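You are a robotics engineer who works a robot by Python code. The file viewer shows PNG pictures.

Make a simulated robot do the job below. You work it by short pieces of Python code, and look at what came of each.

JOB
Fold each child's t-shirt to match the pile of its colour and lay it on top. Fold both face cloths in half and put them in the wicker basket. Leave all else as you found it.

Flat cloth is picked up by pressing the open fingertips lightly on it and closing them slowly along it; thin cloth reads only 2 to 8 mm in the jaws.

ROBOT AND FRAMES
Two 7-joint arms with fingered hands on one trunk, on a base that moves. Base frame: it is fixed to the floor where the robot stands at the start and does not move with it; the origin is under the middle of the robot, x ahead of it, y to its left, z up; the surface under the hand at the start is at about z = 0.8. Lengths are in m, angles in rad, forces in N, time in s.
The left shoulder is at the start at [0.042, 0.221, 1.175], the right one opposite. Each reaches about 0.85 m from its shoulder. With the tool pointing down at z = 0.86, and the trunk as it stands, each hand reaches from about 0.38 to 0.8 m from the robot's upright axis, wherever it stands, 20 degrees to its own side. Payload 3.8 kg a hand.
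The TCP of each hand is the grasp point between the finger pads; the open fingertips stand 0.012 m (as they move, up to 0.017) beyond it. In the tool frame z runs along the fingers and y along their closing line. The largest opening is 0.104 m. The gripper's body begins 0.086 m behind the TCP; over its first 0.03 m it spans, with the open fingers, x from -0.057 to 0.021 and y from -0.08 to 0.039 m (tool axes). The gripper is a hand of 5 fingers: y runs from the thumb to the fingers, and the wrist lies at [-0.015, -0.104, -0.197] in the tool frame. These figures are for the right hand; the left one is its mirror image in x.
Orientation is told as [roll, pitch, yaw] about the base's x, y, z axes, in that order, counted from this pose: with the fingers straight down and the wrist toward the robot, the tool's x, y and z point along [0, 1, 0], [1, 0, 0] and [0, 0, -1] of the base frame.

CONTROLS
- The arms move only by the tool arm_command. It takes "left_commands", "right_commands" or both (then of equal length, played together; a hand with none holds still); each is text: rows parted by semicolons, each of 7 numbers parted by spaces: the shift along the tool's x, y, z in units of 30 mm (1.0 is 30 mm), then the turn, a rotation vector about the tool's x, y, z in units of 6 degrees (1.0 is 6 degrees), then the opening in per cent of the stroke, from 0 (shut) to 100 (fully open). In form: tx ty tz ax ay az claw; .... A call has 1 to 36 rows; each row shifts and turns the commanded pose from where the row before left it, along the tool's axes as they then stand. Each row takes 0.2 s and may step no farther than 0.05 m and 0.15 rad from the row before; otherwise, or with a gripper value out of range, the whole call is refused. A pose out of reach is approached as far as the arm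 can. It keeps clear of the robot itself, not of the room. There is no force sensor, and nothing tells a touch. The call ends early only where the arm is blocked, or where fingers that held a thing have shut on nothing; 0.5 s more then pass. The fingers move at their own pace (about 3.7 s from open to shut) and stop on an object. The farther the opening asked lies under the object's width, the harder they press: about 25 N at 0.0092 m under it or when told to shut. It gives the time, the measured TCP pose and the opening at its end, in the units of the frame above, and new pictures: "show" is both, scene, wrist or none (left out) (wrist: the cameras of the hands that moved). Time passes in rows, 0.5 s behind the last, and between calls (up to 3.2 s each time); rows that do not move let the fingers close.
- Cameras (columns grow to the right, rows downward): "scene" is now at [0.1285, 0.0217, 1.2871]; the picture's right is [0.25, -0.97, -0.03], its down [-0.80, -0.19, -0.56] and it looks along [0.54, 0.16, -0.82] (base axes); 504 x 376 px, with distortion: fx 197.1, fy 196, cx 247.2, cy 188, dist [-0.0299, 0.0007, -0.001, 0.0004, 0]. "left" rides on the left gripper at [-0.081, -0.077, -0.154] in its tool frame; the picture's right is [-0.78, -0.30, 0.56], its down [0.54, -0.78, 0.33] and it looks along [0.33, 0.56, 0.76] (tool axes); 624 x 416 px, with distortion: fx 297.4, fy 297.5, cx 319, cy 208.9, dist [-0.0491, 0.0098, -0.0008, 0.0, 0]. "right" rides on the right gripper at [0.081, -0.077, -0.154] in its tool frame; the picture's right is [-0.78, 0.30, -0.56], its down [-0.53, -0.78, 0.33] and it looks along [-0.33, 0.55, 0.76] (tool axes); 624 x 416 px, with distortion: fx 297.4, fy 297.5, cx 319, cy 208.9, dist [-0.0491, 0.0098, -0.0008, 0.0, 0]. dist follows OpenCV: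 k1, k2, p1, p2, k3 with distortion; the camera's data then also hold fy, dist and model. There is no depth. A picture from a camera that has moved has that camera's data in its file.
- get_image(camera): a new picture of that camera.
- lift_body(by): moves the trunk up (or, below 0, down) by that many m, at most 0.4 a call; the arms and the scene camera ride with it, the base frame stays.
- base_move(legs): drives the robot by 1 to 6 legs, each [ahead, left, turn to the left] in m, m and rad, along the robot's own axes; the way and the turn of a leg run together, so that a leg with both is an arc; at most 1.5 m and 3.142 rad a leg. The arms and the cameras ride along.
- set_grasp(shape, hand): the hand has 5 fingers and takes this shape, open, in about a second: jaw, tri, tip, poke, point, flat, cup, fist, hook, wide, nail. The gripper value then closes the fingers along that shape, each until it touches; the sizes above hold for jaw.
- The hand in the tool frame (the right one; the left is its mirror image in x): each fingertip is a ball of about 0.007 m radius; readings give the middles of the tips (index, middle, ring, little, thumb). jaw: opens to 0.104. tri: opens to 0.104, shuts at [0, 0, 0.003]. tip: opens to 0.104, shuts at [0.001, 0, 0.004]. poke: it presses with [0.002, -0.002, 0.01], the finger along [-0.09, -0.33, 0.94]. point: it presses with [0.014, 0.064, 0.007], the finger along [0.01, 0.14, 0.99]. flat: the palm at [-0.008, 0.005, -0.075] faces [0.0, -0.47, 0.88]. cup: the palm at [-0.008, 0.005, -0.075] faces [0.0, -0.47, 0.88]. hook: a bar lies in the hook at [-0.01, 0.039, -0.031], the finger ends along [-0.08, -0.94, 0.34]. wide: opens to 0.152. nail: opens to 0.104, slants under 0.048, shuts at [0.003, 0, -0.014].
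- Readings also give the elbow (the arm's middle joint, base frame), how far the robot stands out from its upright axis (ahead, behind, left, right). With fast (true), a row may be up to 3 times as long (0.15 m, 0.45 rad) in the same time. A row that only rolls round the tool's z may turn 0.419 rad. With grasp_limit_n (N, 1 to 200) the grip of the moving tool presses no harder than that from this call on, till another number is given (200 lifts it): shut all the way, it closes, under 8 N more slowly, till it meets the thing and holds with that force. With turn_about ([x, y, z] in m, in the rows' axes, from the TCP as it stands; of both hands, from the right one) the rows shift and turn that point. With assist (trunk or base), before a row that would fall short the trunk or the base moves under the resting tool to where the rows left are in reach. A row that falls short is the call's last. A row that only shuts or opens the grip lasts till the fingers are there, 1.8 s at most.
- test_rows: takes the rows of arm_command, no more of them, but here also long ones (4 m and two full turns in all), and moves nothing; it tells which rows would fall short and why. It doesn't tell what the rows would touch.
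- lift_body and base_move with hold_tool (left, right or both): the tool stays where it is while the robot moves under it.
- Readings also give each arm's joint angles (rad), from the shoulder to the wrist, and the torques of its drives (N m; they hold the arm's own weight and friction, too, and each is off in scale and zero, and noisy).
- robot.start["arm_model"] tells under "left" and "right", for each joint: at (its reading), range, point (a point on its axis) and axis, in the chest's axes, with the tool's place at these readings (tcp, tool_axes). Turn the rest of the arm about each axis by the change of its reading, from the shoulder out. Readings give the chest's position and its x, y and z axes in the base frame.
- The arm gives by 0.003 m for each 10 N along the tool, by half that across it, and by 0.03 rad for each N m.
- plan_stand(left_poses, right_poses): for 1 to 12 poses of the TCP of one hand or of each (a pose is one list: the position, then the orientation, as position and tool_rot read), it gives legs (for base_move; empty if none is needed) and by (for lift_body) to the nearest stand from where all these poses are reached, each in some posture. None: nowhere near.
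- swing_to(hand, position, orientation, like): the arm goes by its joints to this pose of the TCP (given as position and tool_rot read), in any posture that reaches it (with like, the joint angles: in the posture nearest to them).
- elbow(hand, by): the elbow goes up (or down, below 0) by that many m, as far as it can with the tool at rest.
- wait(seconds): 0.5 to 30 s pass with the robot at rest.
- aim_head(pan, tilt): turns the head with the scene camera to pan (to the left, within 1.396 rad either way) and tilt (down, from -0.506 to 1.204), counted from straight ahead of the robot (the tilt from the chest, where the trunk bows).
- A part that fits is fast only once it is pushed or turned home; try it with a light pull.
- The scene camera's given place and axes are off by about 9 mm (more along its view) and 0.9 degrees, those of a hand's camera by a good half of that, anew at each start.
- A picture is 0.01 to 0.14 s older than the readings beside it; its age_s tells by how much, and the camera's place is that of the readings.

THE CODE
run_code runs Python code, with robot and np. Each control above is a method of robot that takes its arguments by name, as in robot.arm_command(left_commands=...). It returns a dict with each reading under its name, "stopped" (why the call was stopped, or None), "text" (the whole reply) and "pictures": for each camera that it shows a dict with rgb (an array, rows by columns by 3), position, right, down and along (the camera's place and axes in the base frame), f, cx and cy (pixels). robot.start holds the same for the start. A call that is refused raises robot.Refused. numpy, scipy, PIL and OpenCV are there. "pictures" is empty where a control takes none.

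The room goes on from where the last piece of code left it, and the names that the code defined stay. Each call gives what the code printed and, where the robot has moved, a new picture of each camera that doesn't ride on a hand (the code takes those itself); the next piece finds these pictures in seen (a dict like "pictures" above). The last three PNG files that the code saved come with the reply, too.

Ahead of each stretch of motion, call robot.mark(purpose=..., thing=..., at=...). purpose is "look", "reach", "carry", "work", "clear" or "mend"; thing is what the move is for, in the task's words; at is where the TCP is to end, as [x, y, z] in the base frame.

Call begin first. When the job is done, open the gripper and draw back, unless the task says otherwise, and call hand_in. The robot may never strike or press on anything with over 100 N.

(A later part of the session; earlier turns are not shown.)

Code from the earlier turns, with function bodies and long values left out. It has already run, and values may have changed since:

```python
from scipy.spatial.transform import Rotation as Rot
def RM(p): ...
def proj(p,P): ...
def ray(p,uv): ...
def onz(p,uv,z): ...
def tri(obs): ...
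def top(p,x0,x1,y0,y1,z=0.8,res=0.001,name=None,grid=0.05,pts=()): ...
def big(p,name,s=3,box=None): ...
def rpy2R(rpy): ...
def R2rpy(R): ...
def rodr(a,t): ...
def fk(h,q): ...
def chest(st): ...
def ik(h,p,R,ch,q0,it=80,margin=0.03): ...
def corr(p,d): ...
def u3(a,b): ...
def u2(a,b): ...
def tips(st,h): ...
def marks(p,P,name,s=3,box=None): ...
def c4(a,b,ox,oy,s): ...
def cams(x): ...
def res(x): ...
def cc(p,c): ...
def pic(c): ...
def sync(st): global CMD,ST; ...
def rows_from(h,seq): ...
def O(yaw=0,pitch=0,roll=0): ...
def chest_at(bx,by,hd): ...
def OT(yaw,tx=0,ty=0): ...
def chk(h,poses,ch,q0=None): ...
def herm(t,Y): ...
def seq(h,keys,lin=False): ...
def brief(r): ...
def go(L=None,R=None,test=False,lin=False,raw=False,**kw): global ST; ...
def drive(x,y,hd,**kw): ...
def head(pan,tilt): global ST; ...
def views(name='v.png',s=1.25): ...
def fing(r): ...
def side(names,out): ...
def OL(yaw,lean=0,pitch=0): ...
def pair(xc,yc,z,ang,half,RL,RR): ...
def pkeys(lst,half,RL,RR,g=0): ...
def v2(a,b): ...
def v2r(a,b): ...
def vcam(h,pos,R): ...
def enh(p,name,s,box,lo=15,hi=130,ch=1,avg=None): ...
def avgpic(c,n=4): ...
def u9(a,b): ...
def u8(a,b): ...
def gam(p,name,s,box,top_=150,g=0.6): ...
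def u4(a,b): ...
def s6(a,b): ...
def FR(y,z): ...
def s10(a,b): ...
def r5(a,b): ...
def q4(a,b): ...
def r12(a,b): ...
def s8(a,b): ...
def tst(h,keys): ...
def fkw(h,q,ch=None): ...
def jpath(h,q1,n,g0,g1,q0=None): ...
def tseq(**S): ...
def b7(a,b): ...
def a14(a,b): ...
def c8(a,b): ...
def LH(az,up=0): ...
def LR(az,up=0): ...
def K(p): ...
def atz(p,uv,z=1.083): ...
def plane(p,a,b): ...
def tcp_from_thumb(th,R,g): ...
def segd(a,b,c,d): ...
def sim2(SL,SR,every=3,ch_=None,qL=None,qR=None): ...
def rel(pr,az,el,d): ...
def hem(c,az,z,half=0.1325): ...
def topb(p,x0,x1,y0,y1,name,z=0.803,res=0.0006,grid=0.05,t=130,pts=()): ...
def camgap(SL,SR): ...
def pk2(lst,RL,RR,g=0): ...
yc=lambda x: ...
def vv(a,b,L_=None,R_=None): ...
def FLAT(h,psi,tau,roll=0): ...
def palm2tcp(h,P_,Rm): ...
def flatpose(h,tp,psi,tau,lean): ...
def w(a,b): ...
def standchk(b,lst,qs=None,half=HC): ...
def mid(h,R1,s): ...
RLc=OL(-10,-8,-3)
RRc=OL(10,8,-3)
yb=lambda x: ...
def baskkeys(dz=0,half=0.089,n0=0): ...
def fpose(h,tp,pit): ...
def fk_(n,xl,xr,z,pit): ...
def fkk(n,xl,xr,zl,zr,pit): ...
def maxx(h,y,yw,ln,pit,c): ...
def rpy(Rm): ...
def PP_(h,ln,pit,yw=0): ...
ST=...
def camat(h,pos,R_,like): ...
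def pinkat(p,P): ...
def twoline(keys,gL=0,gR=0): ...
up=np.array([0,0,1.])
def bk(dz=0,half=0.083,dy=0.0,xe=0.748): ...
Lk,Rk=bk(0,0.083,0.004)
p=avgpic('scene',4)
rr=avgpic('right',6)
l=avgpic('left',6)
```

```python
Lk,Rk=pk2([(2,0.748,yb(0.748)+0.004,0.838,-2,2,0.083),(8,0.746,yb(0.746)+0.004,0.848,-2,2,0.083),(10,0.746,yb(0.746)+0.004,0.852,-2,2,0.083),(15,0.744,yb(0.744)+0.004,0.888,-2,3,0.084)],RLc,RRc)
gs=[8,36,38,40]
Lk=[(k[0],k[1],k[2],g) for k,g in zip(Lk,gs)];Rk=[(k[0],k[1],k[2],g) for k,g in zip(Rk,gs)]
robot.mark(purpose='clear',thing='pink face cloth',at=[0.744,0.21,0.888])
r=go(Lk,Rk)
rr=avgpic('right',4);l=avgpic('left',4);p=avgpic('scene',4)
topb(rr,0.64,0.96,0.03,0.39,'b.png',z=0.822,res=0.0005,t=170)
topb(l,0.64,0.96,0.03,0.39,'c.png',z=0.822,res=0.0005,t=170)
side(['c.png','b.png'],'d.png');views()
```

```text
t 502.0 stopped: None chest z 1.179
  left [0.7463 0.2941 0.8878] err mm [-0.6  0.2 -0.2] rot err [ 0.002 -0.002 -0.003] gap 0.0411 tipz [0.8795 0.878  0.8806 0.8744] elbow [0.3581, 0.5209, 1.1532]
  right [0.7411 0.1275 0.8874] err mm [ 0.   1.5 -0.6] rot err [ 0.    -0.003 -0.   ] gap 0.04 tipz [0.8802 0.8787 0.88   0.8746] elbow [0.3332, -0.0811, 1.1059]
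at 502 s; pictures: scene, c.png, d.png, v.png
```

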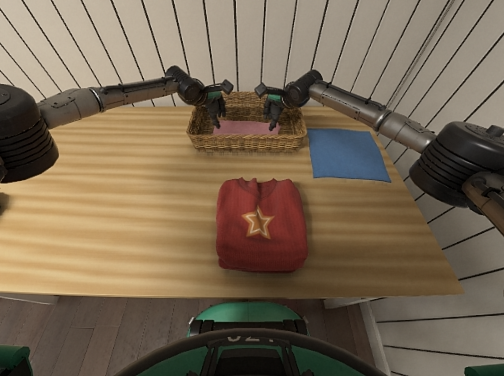

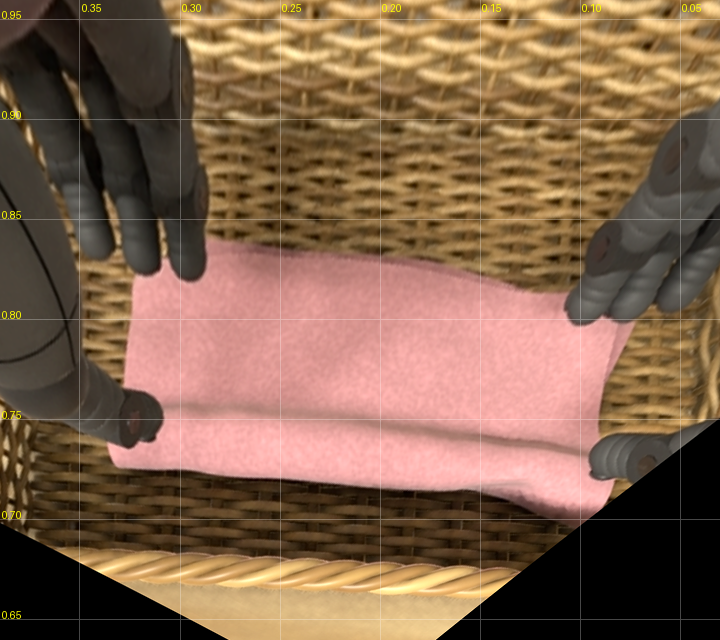

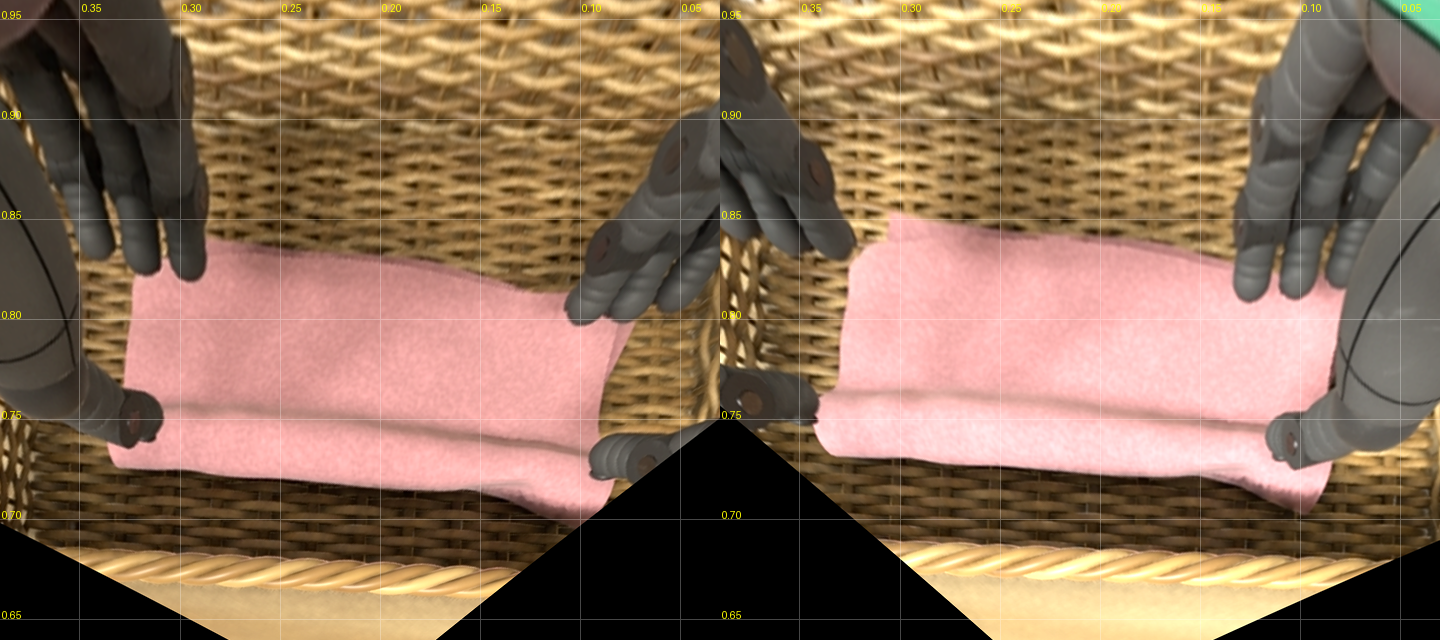

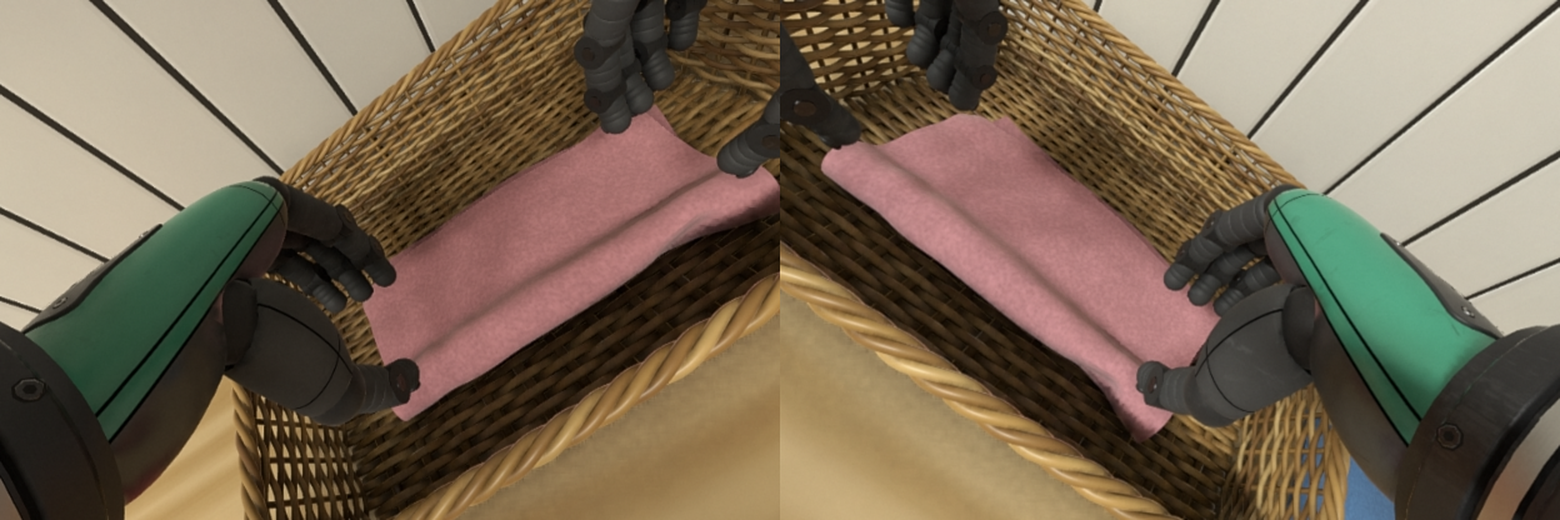

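```python
p=avgpic('scene',6)
topb(p,0.45,0.98,-0.48,0.12,'a.png',z=0.805,res=0.0007,t=190)
topb(p,0.60,0.98,-0.10,0.46,'b.png',z=0.89,res=0.0007,t=190)
for b in [(0.0,0.055,-10),(0.005,0.07,-12),(0.0,0.09,-14)]:
    standchk(b,[(0.66,-0.13,0.96,-6,8),(0.674,-0.152,0.815,-6,0),(0.69,-0.13,0.93,-8,10),(0.73,-0.07,1.04,-10,27)],half=0.081)
```

```text
(0.0, 0.055, -10) l e0.000 j2 0.4 j4 1.3 j6 -0.9 el(0.37,0.30,1.17) | e0.000 j2 0.1 j4 0.8 j6 -0.7 el(0.36,0.22,1.10) | e0.000 j2 0.3 j4 1.1 j6 -0.7 el(0.37,0.28,1.16) | e0.000 j2 0.5 j4 1.3 j6 -0.6 el(0.36,0.35,1.19)
(0.0, 0.055, -10) r e0.000 j2 0.7 j4 1.3 j6 -0.7 el(0.21,-0.38,1.17) | e0.000 j2 0.5 j4 0.8 j6 -0.6 el(0.24,-0.32,1.10) | e0.000 j2 0.6 j4 1.2 j6 -0.5 el(0.23,-0.35,1.16) | e0.000 j2 0.5 j4 1.3 j6 -0.6 el(0.24,-0.34,1.19)
(0.005, 0.07, -12) l e0.000 j2 0.4 j4 1.3 j6 -0.9 el(0.38,0.31,1.17) | e0.000 j2 0.1 j4 0.8 j6 -0.7 el(0.37,0.23,1.10) | e0.000 j2 0.3 j4 1.2 j6 -0.7 el(0.38,0.29,1.16) | e0.000 j2 0.6 j4 1.4 j6 -0.6 el(0.37,0.36,1.19)
(0.005, 0.07, -12) r e0.000 j2 0.7 j4 1.3 j6 -0.6 el(0.21,-0.36,1.17) | e0.000 j2 0.4 j4 0.8 j6 -0.6 el(0.24,-0.30,1.10) | e0.000 j2 0.6 j4 1.2 j6 -0.5 el(0.22,-0.34,1.16) | e0.000 j2 0.5 j4 1.3 j6 -0.6 el(0.24,-0.33,1.19)
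(0.0, 0.09, -14) l e0.000 j2 0.4 j4 1.3 j6 -0.9 el(0.38,0.31,1.17) | e0.000 j2 0.1 j4 0.7 j6 -0.7 el(0.37,0.23,1.10) | e0.000 j2 0.3 j4 1.1 j6 -0.7 el(0.38,0.29,1.16) | e0.000 j2 0.6 j4 1.3 j6 -0.6 el(0.38,0.36,1.19)
(0.0, 0.09, -14) r e0.000 j2 0.6 j4 1.2 j6 -0.6 el(0.20,-0.34,1.16) | e0.000 j2 0.3 j4 0.6 j6 -0.6 el(0.24,-0.26,1.09) | e0.000 j2 0.5 j4 1.0 j6 -0.5 el(0.22,-0.31,1.16) | e0.000 j2 0.5 j4 1.2 j6 -0.5 el(0.23,-0.30,1.19)
at 502 s; pictures: a.png, b.png
```

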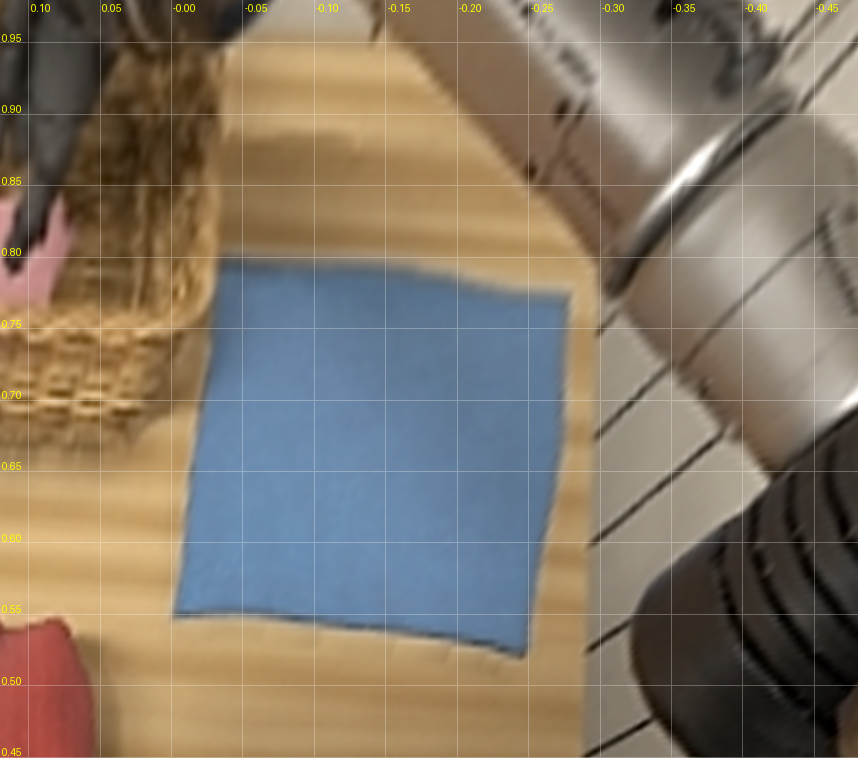

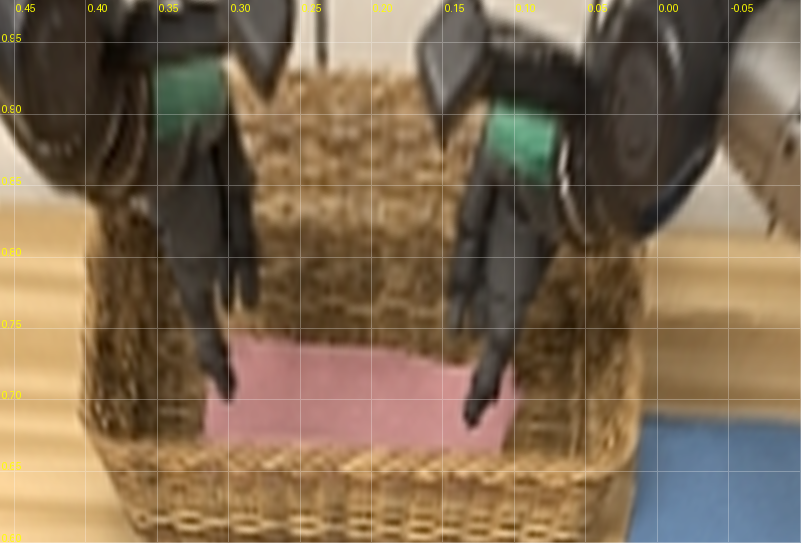

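```python
Lk,Rk=pk2([(4,0.742,0.20,0.925,-1,5,0.084),(9,0.736,0.155,0.95,2,8,0.083)],RLc,RRc)
Lk=[(k[0],k[1],k[2],g) for k,g in zip(Lk,(52,64))];Rk=[(k[0],k[1],k[2],g) for k,g in zip(Rk,(52,64))]
robot.mark(purpose='reach',thing='blue face cloth',at=[0.685,-0.13,0.95])
r=go(Lk,Rk)
bx,by,h0=ST['robot x, y, heading']
def after(P,b):
    d=Rot.from_euler('z',np.radians(b[2])-h0).as_matrix()[:2,:2]@(np.array(P[:2])-np.array([bx,by]));return d+np.array(b[:2])
b=(0.005,0.075,-12.5)
print('elbow after',after(ST['right_elbow'],b),after(ST['right_position'],b),ST['stands out'])
if r and not r['stopped'] and after(ST['right_elbow'],b)[1]>-0.335:
    r=drive(*b);brief(ST)
    l,rr=views()
```

```text
t 504.3 stopped: None chest z 1.1793
  left [0.7324 0.2382 0.9506] err mm [-0.7  0.3  0.6] rot err [ 0.001 -0.004 -0.005] gap 0.0655 tipz [0.9489 0.9468 0.948  0.9329] elbow [0.361, 0.5119, 1.1899]
  right [0.7386 0.0734 0.9499] err mm [-0.3  1.3 -0.1] rot err [-0.004 -0.001  0.004] gap 0.0662 tipz [0.9478 0.945  0.9473 0.932 ] elbow [0.314, -0.1349, 1.1259]
elbow after [ 0.2177 -0.3392] [ 0.6732 -0.2117] [0.78, 0.39, 0.37, 0.43]
at 504 s; pictures: scene
```

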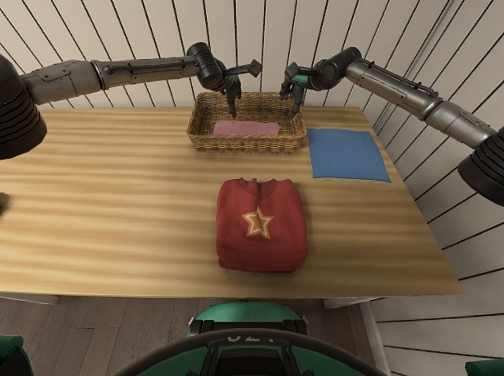

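```python
b=(0.012,0.097,-12.5)
print('elbow after',after(ST['right_elbow'],b),after(ST['right_position'],b),after(ST['left_position'],b))
standchk(b,[(0.68,-0.13,0.90,-6,4),(0.674,-0.152,0.815,-6,0),(0.69,-0.12,0.93,-8,10)],half=0.081)
c=chest_at(*b);L_,R_=pk2([(1,0.674,-0.152,0.812,-6,-1,0.081)],RLc,RRc)
ee=[ik(h,k[0][1],k[0][2],c,np.array(ST[h+'_joint angles']),it=250) for h,k in (('left',L_),('right',R_))]
print([(round(e[1],4),np.round(e[0],2)) for e in ee])
```

```text
elbow after [ 0.2247 -0.3172] [ 0.6802 -0.1897] [ 0.7041 -0.0265]
(0.012, 0.097, -12.5) l e0.000 j2 0.3 j4 1.1 j6 -0.8 el(0.39,0.29,1.14) | e0.000 j2 0.1 j4 0.8 j6 -0.7 el(0.37,0.23,1.10) | e0.000 j2 0.3 j4 1.2 j6 -0.8 el(0.39,0.31,1.16)
(0.012, 0.097, -12.5) r e0.000 j2 0.6 j4 1.0 j6 -0.6 el(0.23,-0.31,1.14) | e0.000 j2 0.5 j4 0.8 j6 -0.6 el(0.24,-0.28,1.10) | e0.000 j2 0.6 j4 1.2 j6 -0.5 el(0.22,-0.32,1.16)
[(np.float64(0.0), array([ 1.5 ,  0.04, -1.89,  0.72,  1.2 , -0.64,  1.  ])), (np.float64(0.0), array([ 1.31,  0.42, -1.35,  0.72,  1.48, -0.68, -0.05]))]
at 504 s; pictures: none, as the robot has not moved
```

```python
robot.mark(purpose='reach',thing='blue face cloth',at=[0.69,-0.11,0.95])
r=drive(*b);brief(ST)
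rr=avgpic('right',4);l=avgpic('left',4);p=avgpic('scene',4)
topb(p,0.48,0.86,-0.33,0.06,'a.png',z=0.806,res=0.00065,t=190)
topb(rr,0.48,0.86,-0.33,0.06,'b.png',z=0.806,res=0.00065,t=210)
topb(l,0.48,0.86,-0.33,0.06,'c.png',z=0.806,res=0.00065,t=210)
side(['a.png','c.png','b.png'],'d.png');views()
```

```text
base [0.0073, 0.092, -0.223] None
t 506.2 stopped: None chest z 1.1795
  left [ 0.7049 -0.0303  0.9499] err mm [0. 0. 0.] rot err [0. 0. 0.] gap 0.0655 tipz [0.9481 0.9461 0.9473 0.9323] elbow [0.3919, 0.3079, 1.1899]
  right [ 0.6804 -0.1934  0.9498] err mm [0. 0. 0.] rot err [0. 0. 0.] gap 0.0662 tipz [0.9469 0.9449 0.9472 0.9319] elbow [0.223, -0.3169, 1.1262]
at 506 s; pictures: scene, c.png, d.png, v.png
```

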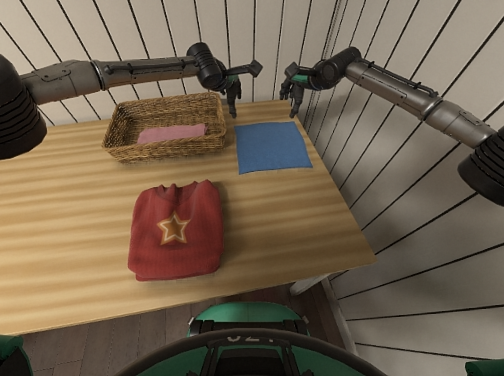

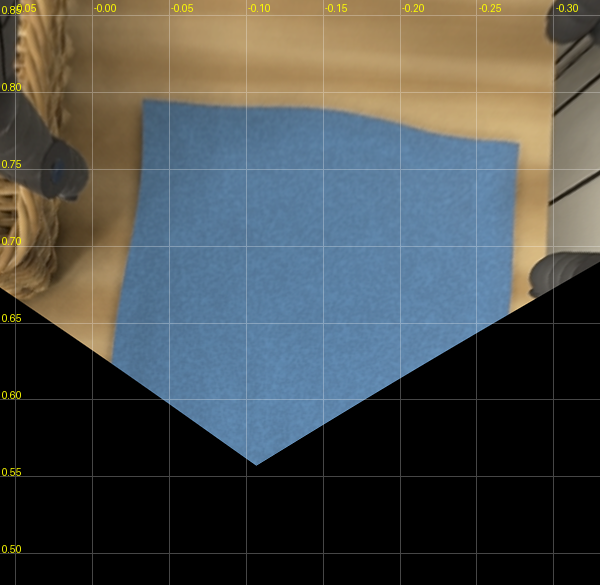

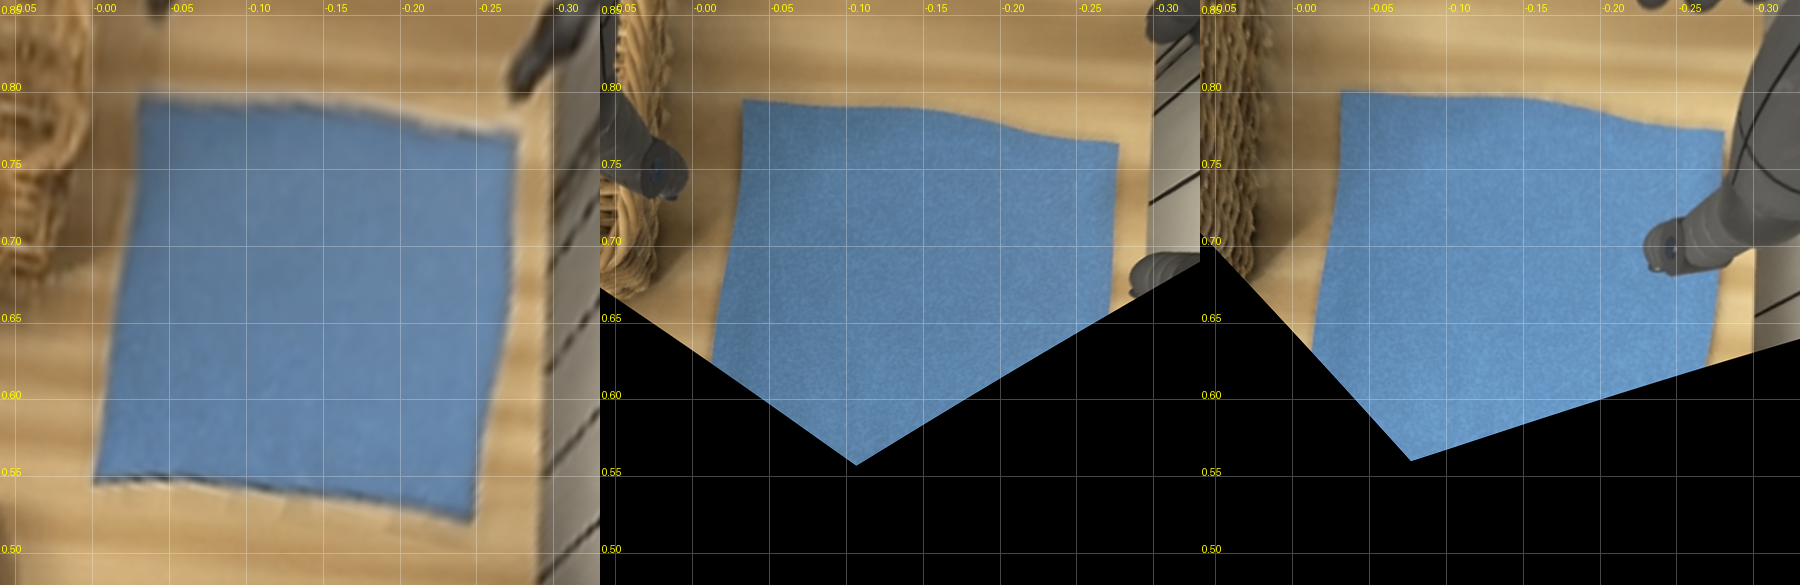

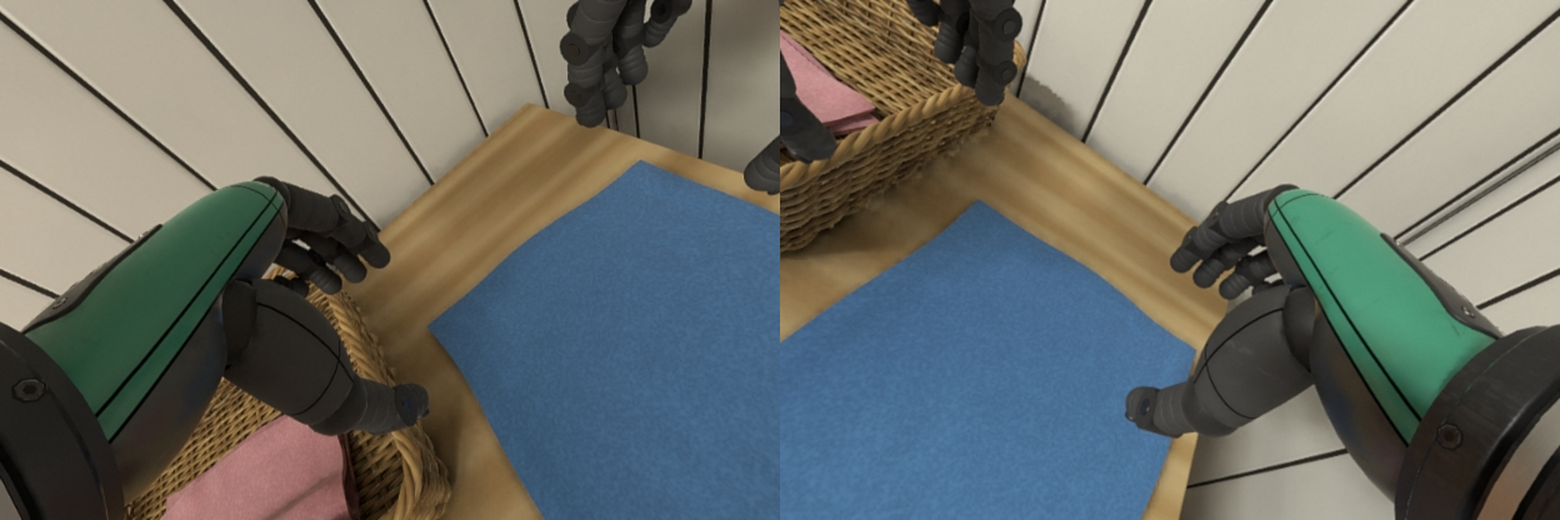

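```python
cen=np.array([0.672,-0.154]);ang=-7;HP=0.081
RLp=OL(-11,-7,-1.5);RRp=OL(11,7,-1.5)
(pl,Rl),(pr,Rr)=pair(cen[0],cen[1],0.8155,ang,HP,RLp,RRp)
pl=pl-0.002*up
Lk=[(5,pl+np.array([0.008,0.006,0.095]),mid('left',Rl,0.6),63),(10,pl+0.024*up,Rl,63),(14,pl,Rl,63)]
Rk=[(5,pr+np.array([0.008,0.008,0.093]),mid('right',Rr,0.6),63),(10,pr+0.024*up,Rr,63),(14,pr,Rr,63)]
SL_,SR_=seq('left',Lk),seq('right',Rk);print(camgap(SL_,SR_))
qR=np.array(ST['right_joint angles']);o=[]
for s in SR_:
    qR,e,PP=ik('right',s[0],s[1],chest(ST),qR);o.append(round(PP[3][1],3))
print('elbow y',o)
if min(o)>-0.335 and camgap(SL_,SR_).min()>=0.065:
    robot.mark(purpose='reach',thing='blue face cloth',at=[0.672,-0.154,0.815])
    r=go(Lk,Rk)
    if r:
        fing(r);l,rr=views()
```

```text
[0.08 0.07 0.07 0.07 0.07 0.07 0.07 0.07 0.07 0.07 0.07 0.07 0.07 0.07]
elbow y [np.float64(-0.316), np.float64(-0.315), np.float64(-0.315), np.float64(-0.314), np.float64(-0.312), np.float64(-0.31), np.float64(-0.307), np.float64(-0.303), np.float64(-0.298), np.float64(-0.292), np.float64(-0.289), np.float64(-0.286), np.float64(-0.284), np.float64(-0.282)]
t 509.4 stopped: None chest z 1.1786
  left [ 0.6809 -0.0735  0.8146] err mm [-1.   0.1  1.1] rot err [-0.004 -0.001 -0.005] gap 0.0651 tipz [0.8062 0.8027 0.8049 0.8044] elbow [0.3749, 0.224, 1.112]
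  right [ 0.6622 -0.2341  0.821 ] err mm [0.1 0.3 5.5] rot err [-0.    -0.    -0.001] gap 0.0662 tipz [0.8117 0.8095 0.8114 0.8097] elbow [0.2341, -0.2829, 1.0779]
[[-0.0062, 0.0407, 0.0033], [0.0111, 0.0406, 0.0047], [0.0279, 0.0416, 0.0004], [0.0429, 0.0409, -0.0119], [-0.0004, -0.0399, 0.0022]]
[[0.0058, 0.0397, 0.0041], [-0.0106, 0.0397, 0.0043], [-0.0279, 0.0413, 0.0003], [-0.0419, 0.0426, -0.0122], [-0.0002, -0.0411, 0.0032]]
[22.09, -0.08, 3.61, -0.49, -0.17, 0.42, -0.03]
[14.24, 0.4, 3.64, 1.08, 0.09, -0.03, -0.02]
at 509 s; pictures: scene, v.png
```

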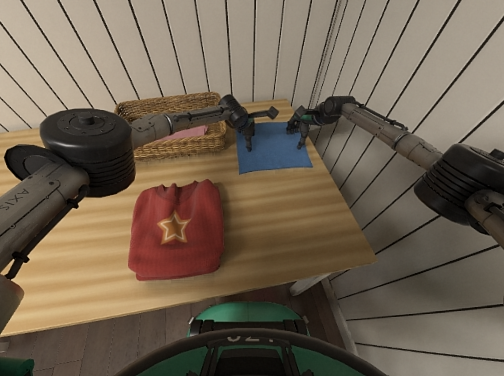

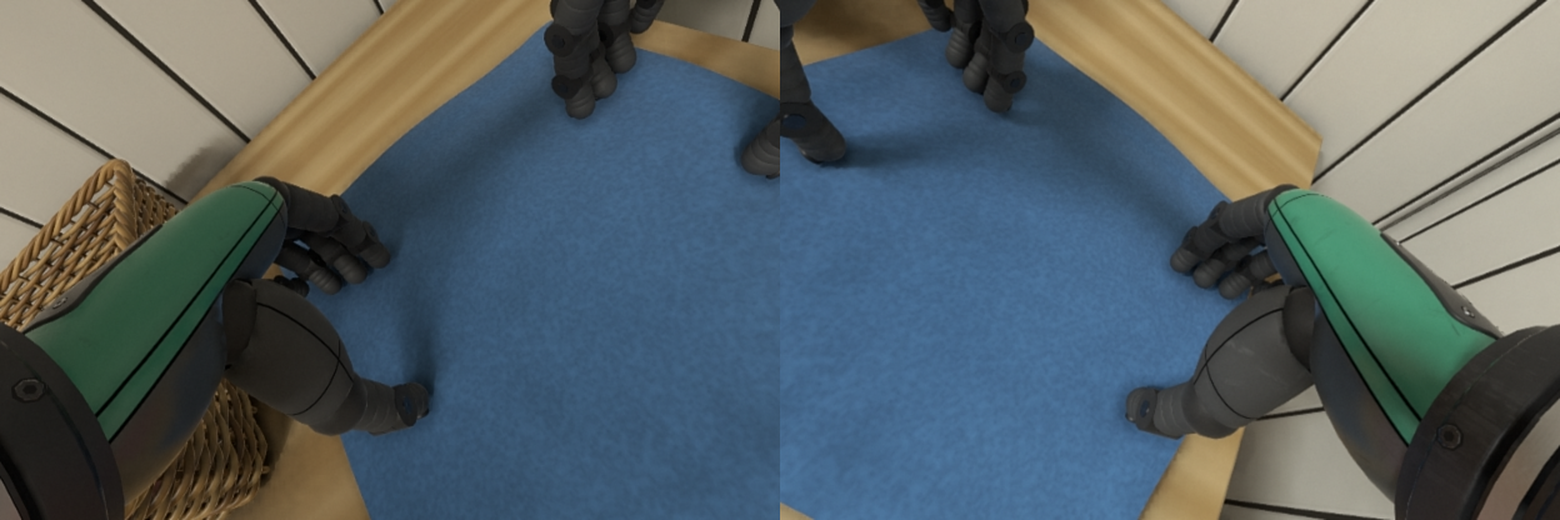

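```python
(_,Rl3),(_,Rr3)=pair(cen[0],cen[1],0.8155,ang,HP,OL(-11,-7,-3),OL(11,7,-3))
(_,Rl2),_=pair(cen[0],cen[1],0.8155,ang,HP,OL(-11,-6.5,-2.2),RRp)
pl2=pl-0.0022*up;pr2=pr+0.0022*up
robot.mark(purpose='work',thing='blue face cloth',at=[0.672,-0.154,0.815])
r=go([(1,pl2,Rl2,63),(17,pl2,Rl3,0),(19,None,None,0)],[(1,pr2,Rr,63),(17,pr2-0.0003*up,Rr3,0),(19,None,None,0)],lin=True)
fing(r)
rr=avgpic('right',4);l=avgpic('left',4)
gam(rr,'a.png',5,(0,20,230,190),130,0.7)
gam(l,'b.png',5,(394,20,624,190),130,0.7)
side(['a.png','b.png'],'c.png');views()
```

```text
t 513.7 stopped: None chest z 1.1785
  left [ 0.6817 -0.0742  0.8135] err mm [-0.2 -0.6  2.2] rot err [ 0.001 -0.005 -0.003] gap 0.0122 tipz [0.8032 0.8036 0.8043 0.8073] elbow [0.3761, 0.227, 1.112]
  right [ 0.6625 -0.2321  0.8216] err mm [0.4 2.3 4.2] rot err [ 0.004 -0.002 -0.   ] gap 0.0078 tipz [0.8122 0.8097 0.8109 0.8133] elbow [0.2288, -0.2908, 1.0799]
[[-0.0044, 0.0135, 0.0046], [0.0109, 0.0143, 0.0024], [0.0265, 0.0099, -0.0004], [0.0424, 0.0125, -0.0134], [-0.0018, -0.0028, -0.0007]]
[[0.0049, 0.0133, 0.0038], [-0.0112, 0.0136, 0.0043], [-0.0284, 0.0076, 0.0006], [-0.0431, 0.0095, -0.0126], [0.0021, -0.0048, 0.0013]]
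[19.26, 1.57, 2.95, -0.98, -0.16, -0.33, -0.12]
[15.8, 2.66, 4.4, -0.52, -0.2, -0.22, -0.16]
at 514 s; pictures: scene, a.png, b.png, v.png
```

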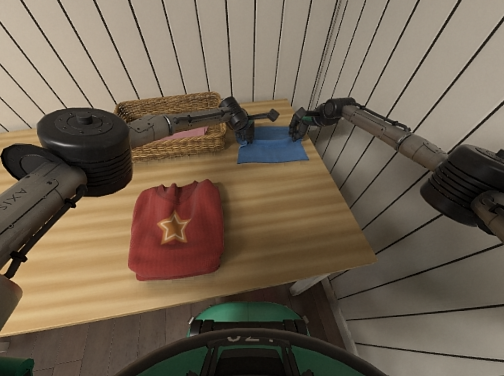

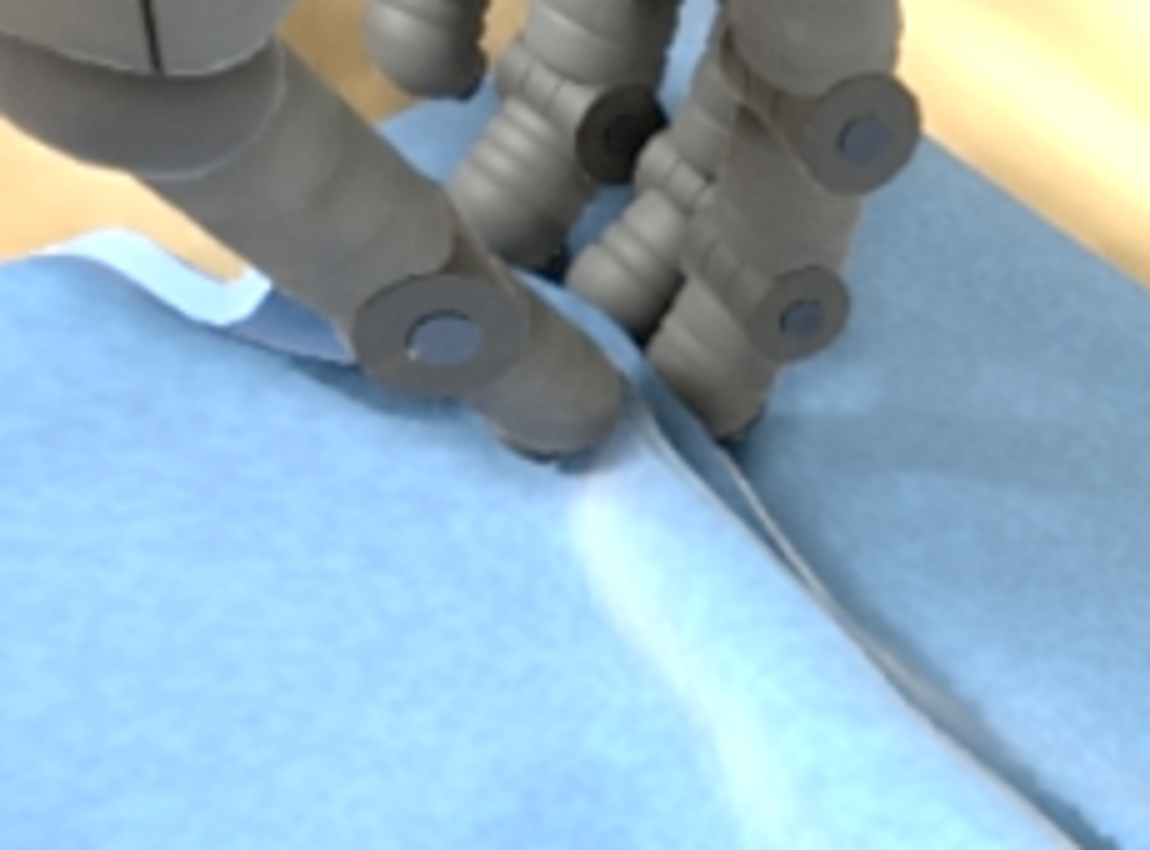

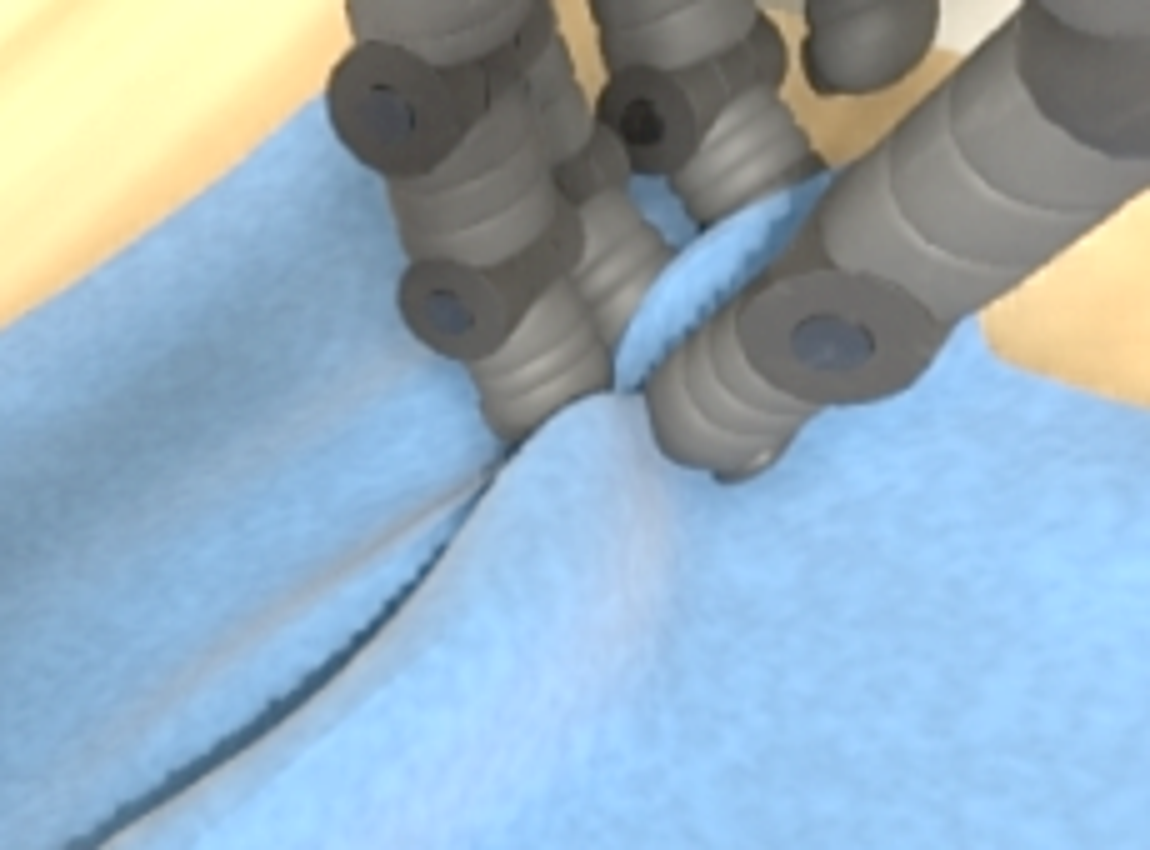

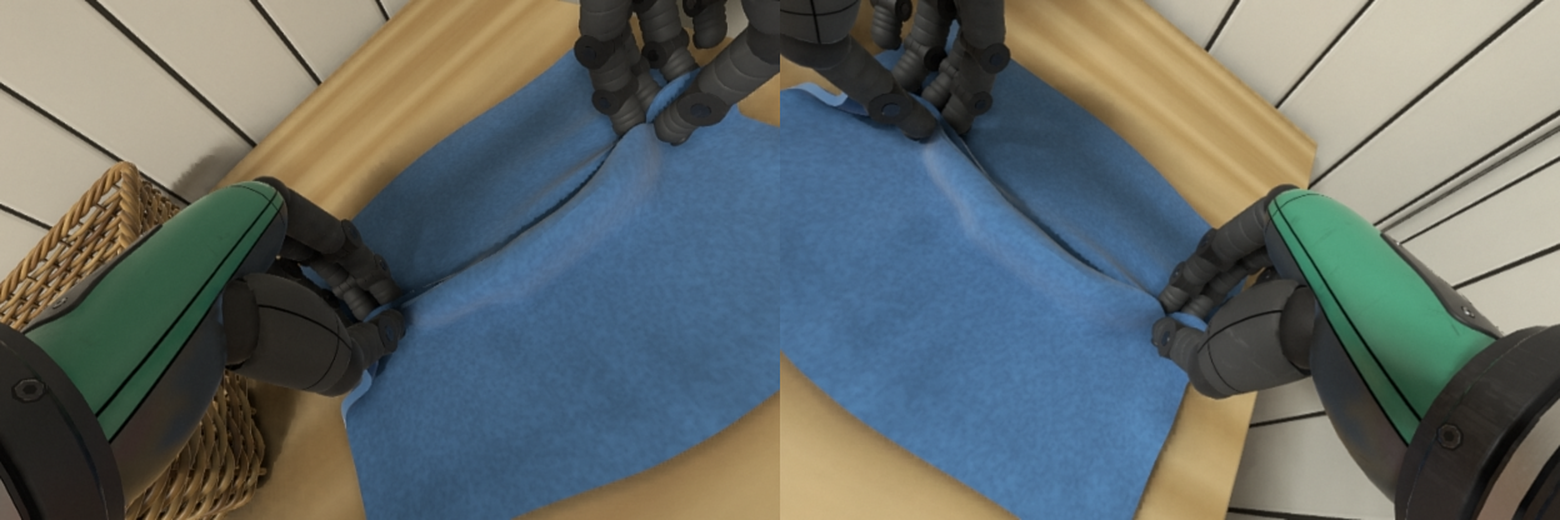

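```python
Lk,Rk=pk2([(7,0.677,-0.152,0.872,-7,2,0.081),(14,0.70,-0.14,0.98,-9,13,0.0815),(18,0.718,-0.113,1.03,-11,21,0.082),(22,0.729,-0.072,1.05,-12.8,27,0.0825)],OL(-11,-8,-3),OL(11,8,-3))
SL_,SR_=seq('left',Lk),seq('right',Rk);print(camgap(SL_,SR_))
qR=np.array(ST['right_joint angles']);o=[]
for s in SR_:
    qR,e,PP=ik('right',s[0],s[1],chest(ST),qR);o.append(float(round(PP[3][1],3)))
print('elbow y',o)
if min(o)>-0.335:
    robot.mark(purpose='work',thing='blue face cloth',at=[0.729,-0.072,1.05])
    r=go(Lk,Rk)
    l,rr=views()
    p=avgpic('scene',3);gam(p,'a.png',6,(170,20,330,140),190,0.8)
```

```text
[0.07 0.07 0.07 0.08 0.08 0.08 0.08 0.08 0.08 0.08 0.08 0.08 0.08 0.08 0.08 0.08 0.08 0.08 0.08 0.08 0.08 0.08]
elbow y [-0.291, -0.293, -0.296, -0.299, -0.301, -0.304, -0.306, -0.312, -0.317, -0.321, -0.324, -0.327, -0.328, -0.329, -0.33, -0.329, -0.328, -0.327, -0.324, -0.32, -0.317, -0.315]
t 519.1 stopped: None chest z 1.1803
  left [0.7469 0.008  1.0499] err mm [-0.4 -0.4 -0.1] rot err [-0.002 -0.002 -0.003] gap 0.007 tipz [1.0464 1.0452 1.0452 1.0419] elbow [0.3821, 0.3631, 1.2171]
  right [ 0.7101 -0.1528  1.0505] err mm [-0.6 -0.4  0.5] rot err [ 0.001  0.001 -0.   ] gap 0.0059 tipz [1.0457 1.0454 1.0445 1.042 ] elbow [0.2262, -0.315, 1.1361]
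at 520 s; pictures: scene, v.png, a.png
```

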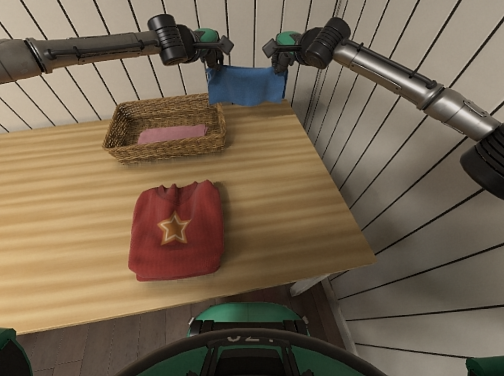

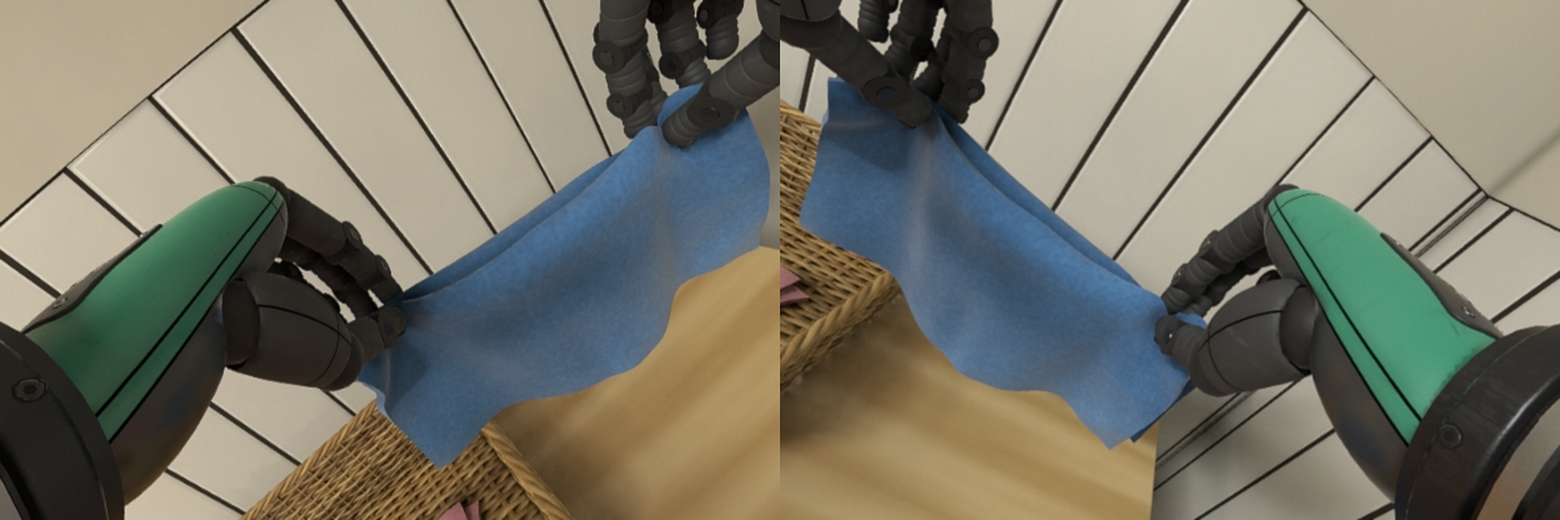

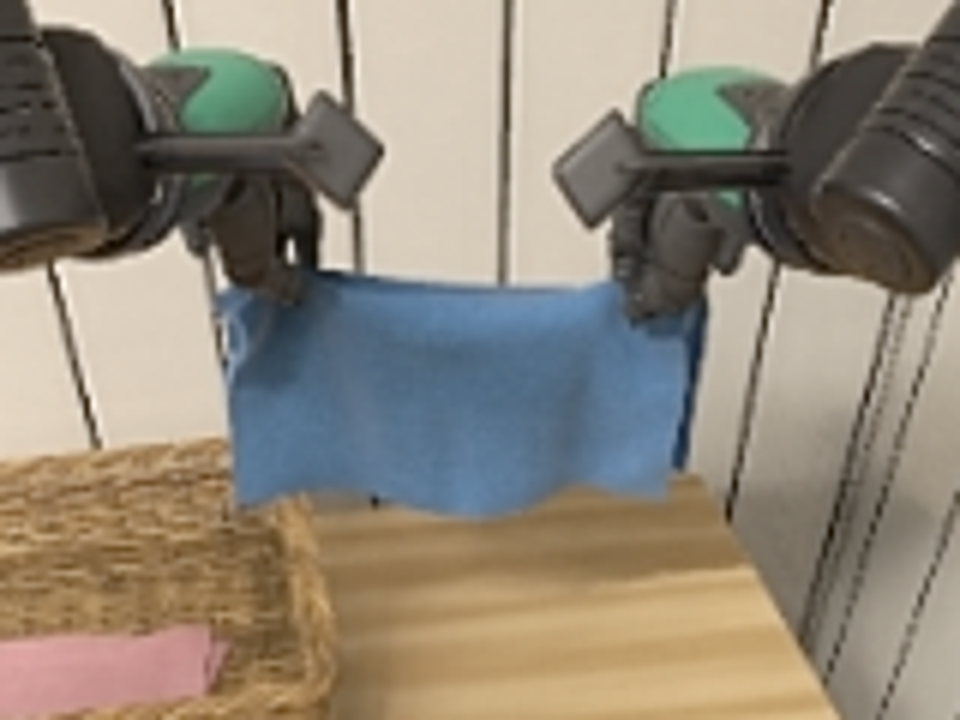

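```python
robot.mark(purpose='carry',thing='blue face cloth',at=[0.75,0.2,0.841])
r=drive(0.026,0.23,-2)
print(CMD['left'][0],CMD['right'][0],ST['left_finger_gap'],ST['right_finger_gap'])
RLb,RRb=OL(-11,-8,-3),OL(11,8,-3)
def bk2(dz,half,dy,xe):
    return pk2([(6,0.843,yb(0.843)+dy,0.972+dz,-2,36,half),(9,0.844,yb(0.843)+dy,0.937+dz,-2,36,half),(13,0.814,yb(0.812)+dy,0.907+dz,-2,28,half),(17,0.780,yb(0.778)+dy,0.870+dz,-2,15,half),(22,xe,yb(xe)+dy,0.832+dz,-2,2,half)],RLb,RRb)
if not r['stopped'] and min(ST['left_finger_gap'],ST['right_finger_gap'])>0.001:
    Lk,Rk=bk2(0.008,0.0825,-0.004,0.75)
    r=go(Lk,Rk)
    rr=avgpic('right',4);l=avgpic('left',4)
    topb(rr,0.64,0.96,0.03,0.39,'b.png',z=0.828,res=0.0005,t=170)
    topb(l,0.64,0.96,0.03,0.39,'c.png',z=0.828,res=0.0005,t=170)
    side(['c.png','b.png'],'d.png');views()
```

```text
base [0.0281, 0.2329, -0.031] None
[0.7682 0.2899 1.0501] [0.7632 0.1264 1.0505] 0.0067 0.0041
t 526.9 stopped: None chest z 1.1806
  left [0.7529 0.2834 0.8404] err mm [ 0.  -0.8  0.4] rot err [-0.002 -0.002 -0.   ] gap 0.0052 tipz [0.8302 0.8289 0.8309 0.8328] elbow [0.3641, 0.4861, 1.134]
  right [0.7472 0.1201 0.8427] err mm [0.1 0.8 2.7] rot err [ 0.    -0.003  0.002] gap 0.0022 tipz [0.8324 0.8309 0.833  0.8336] elbow [0.3342, -0.0602, 1.0911]
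at 527 s; pictures: scene, c.png, d.png, v.png
```

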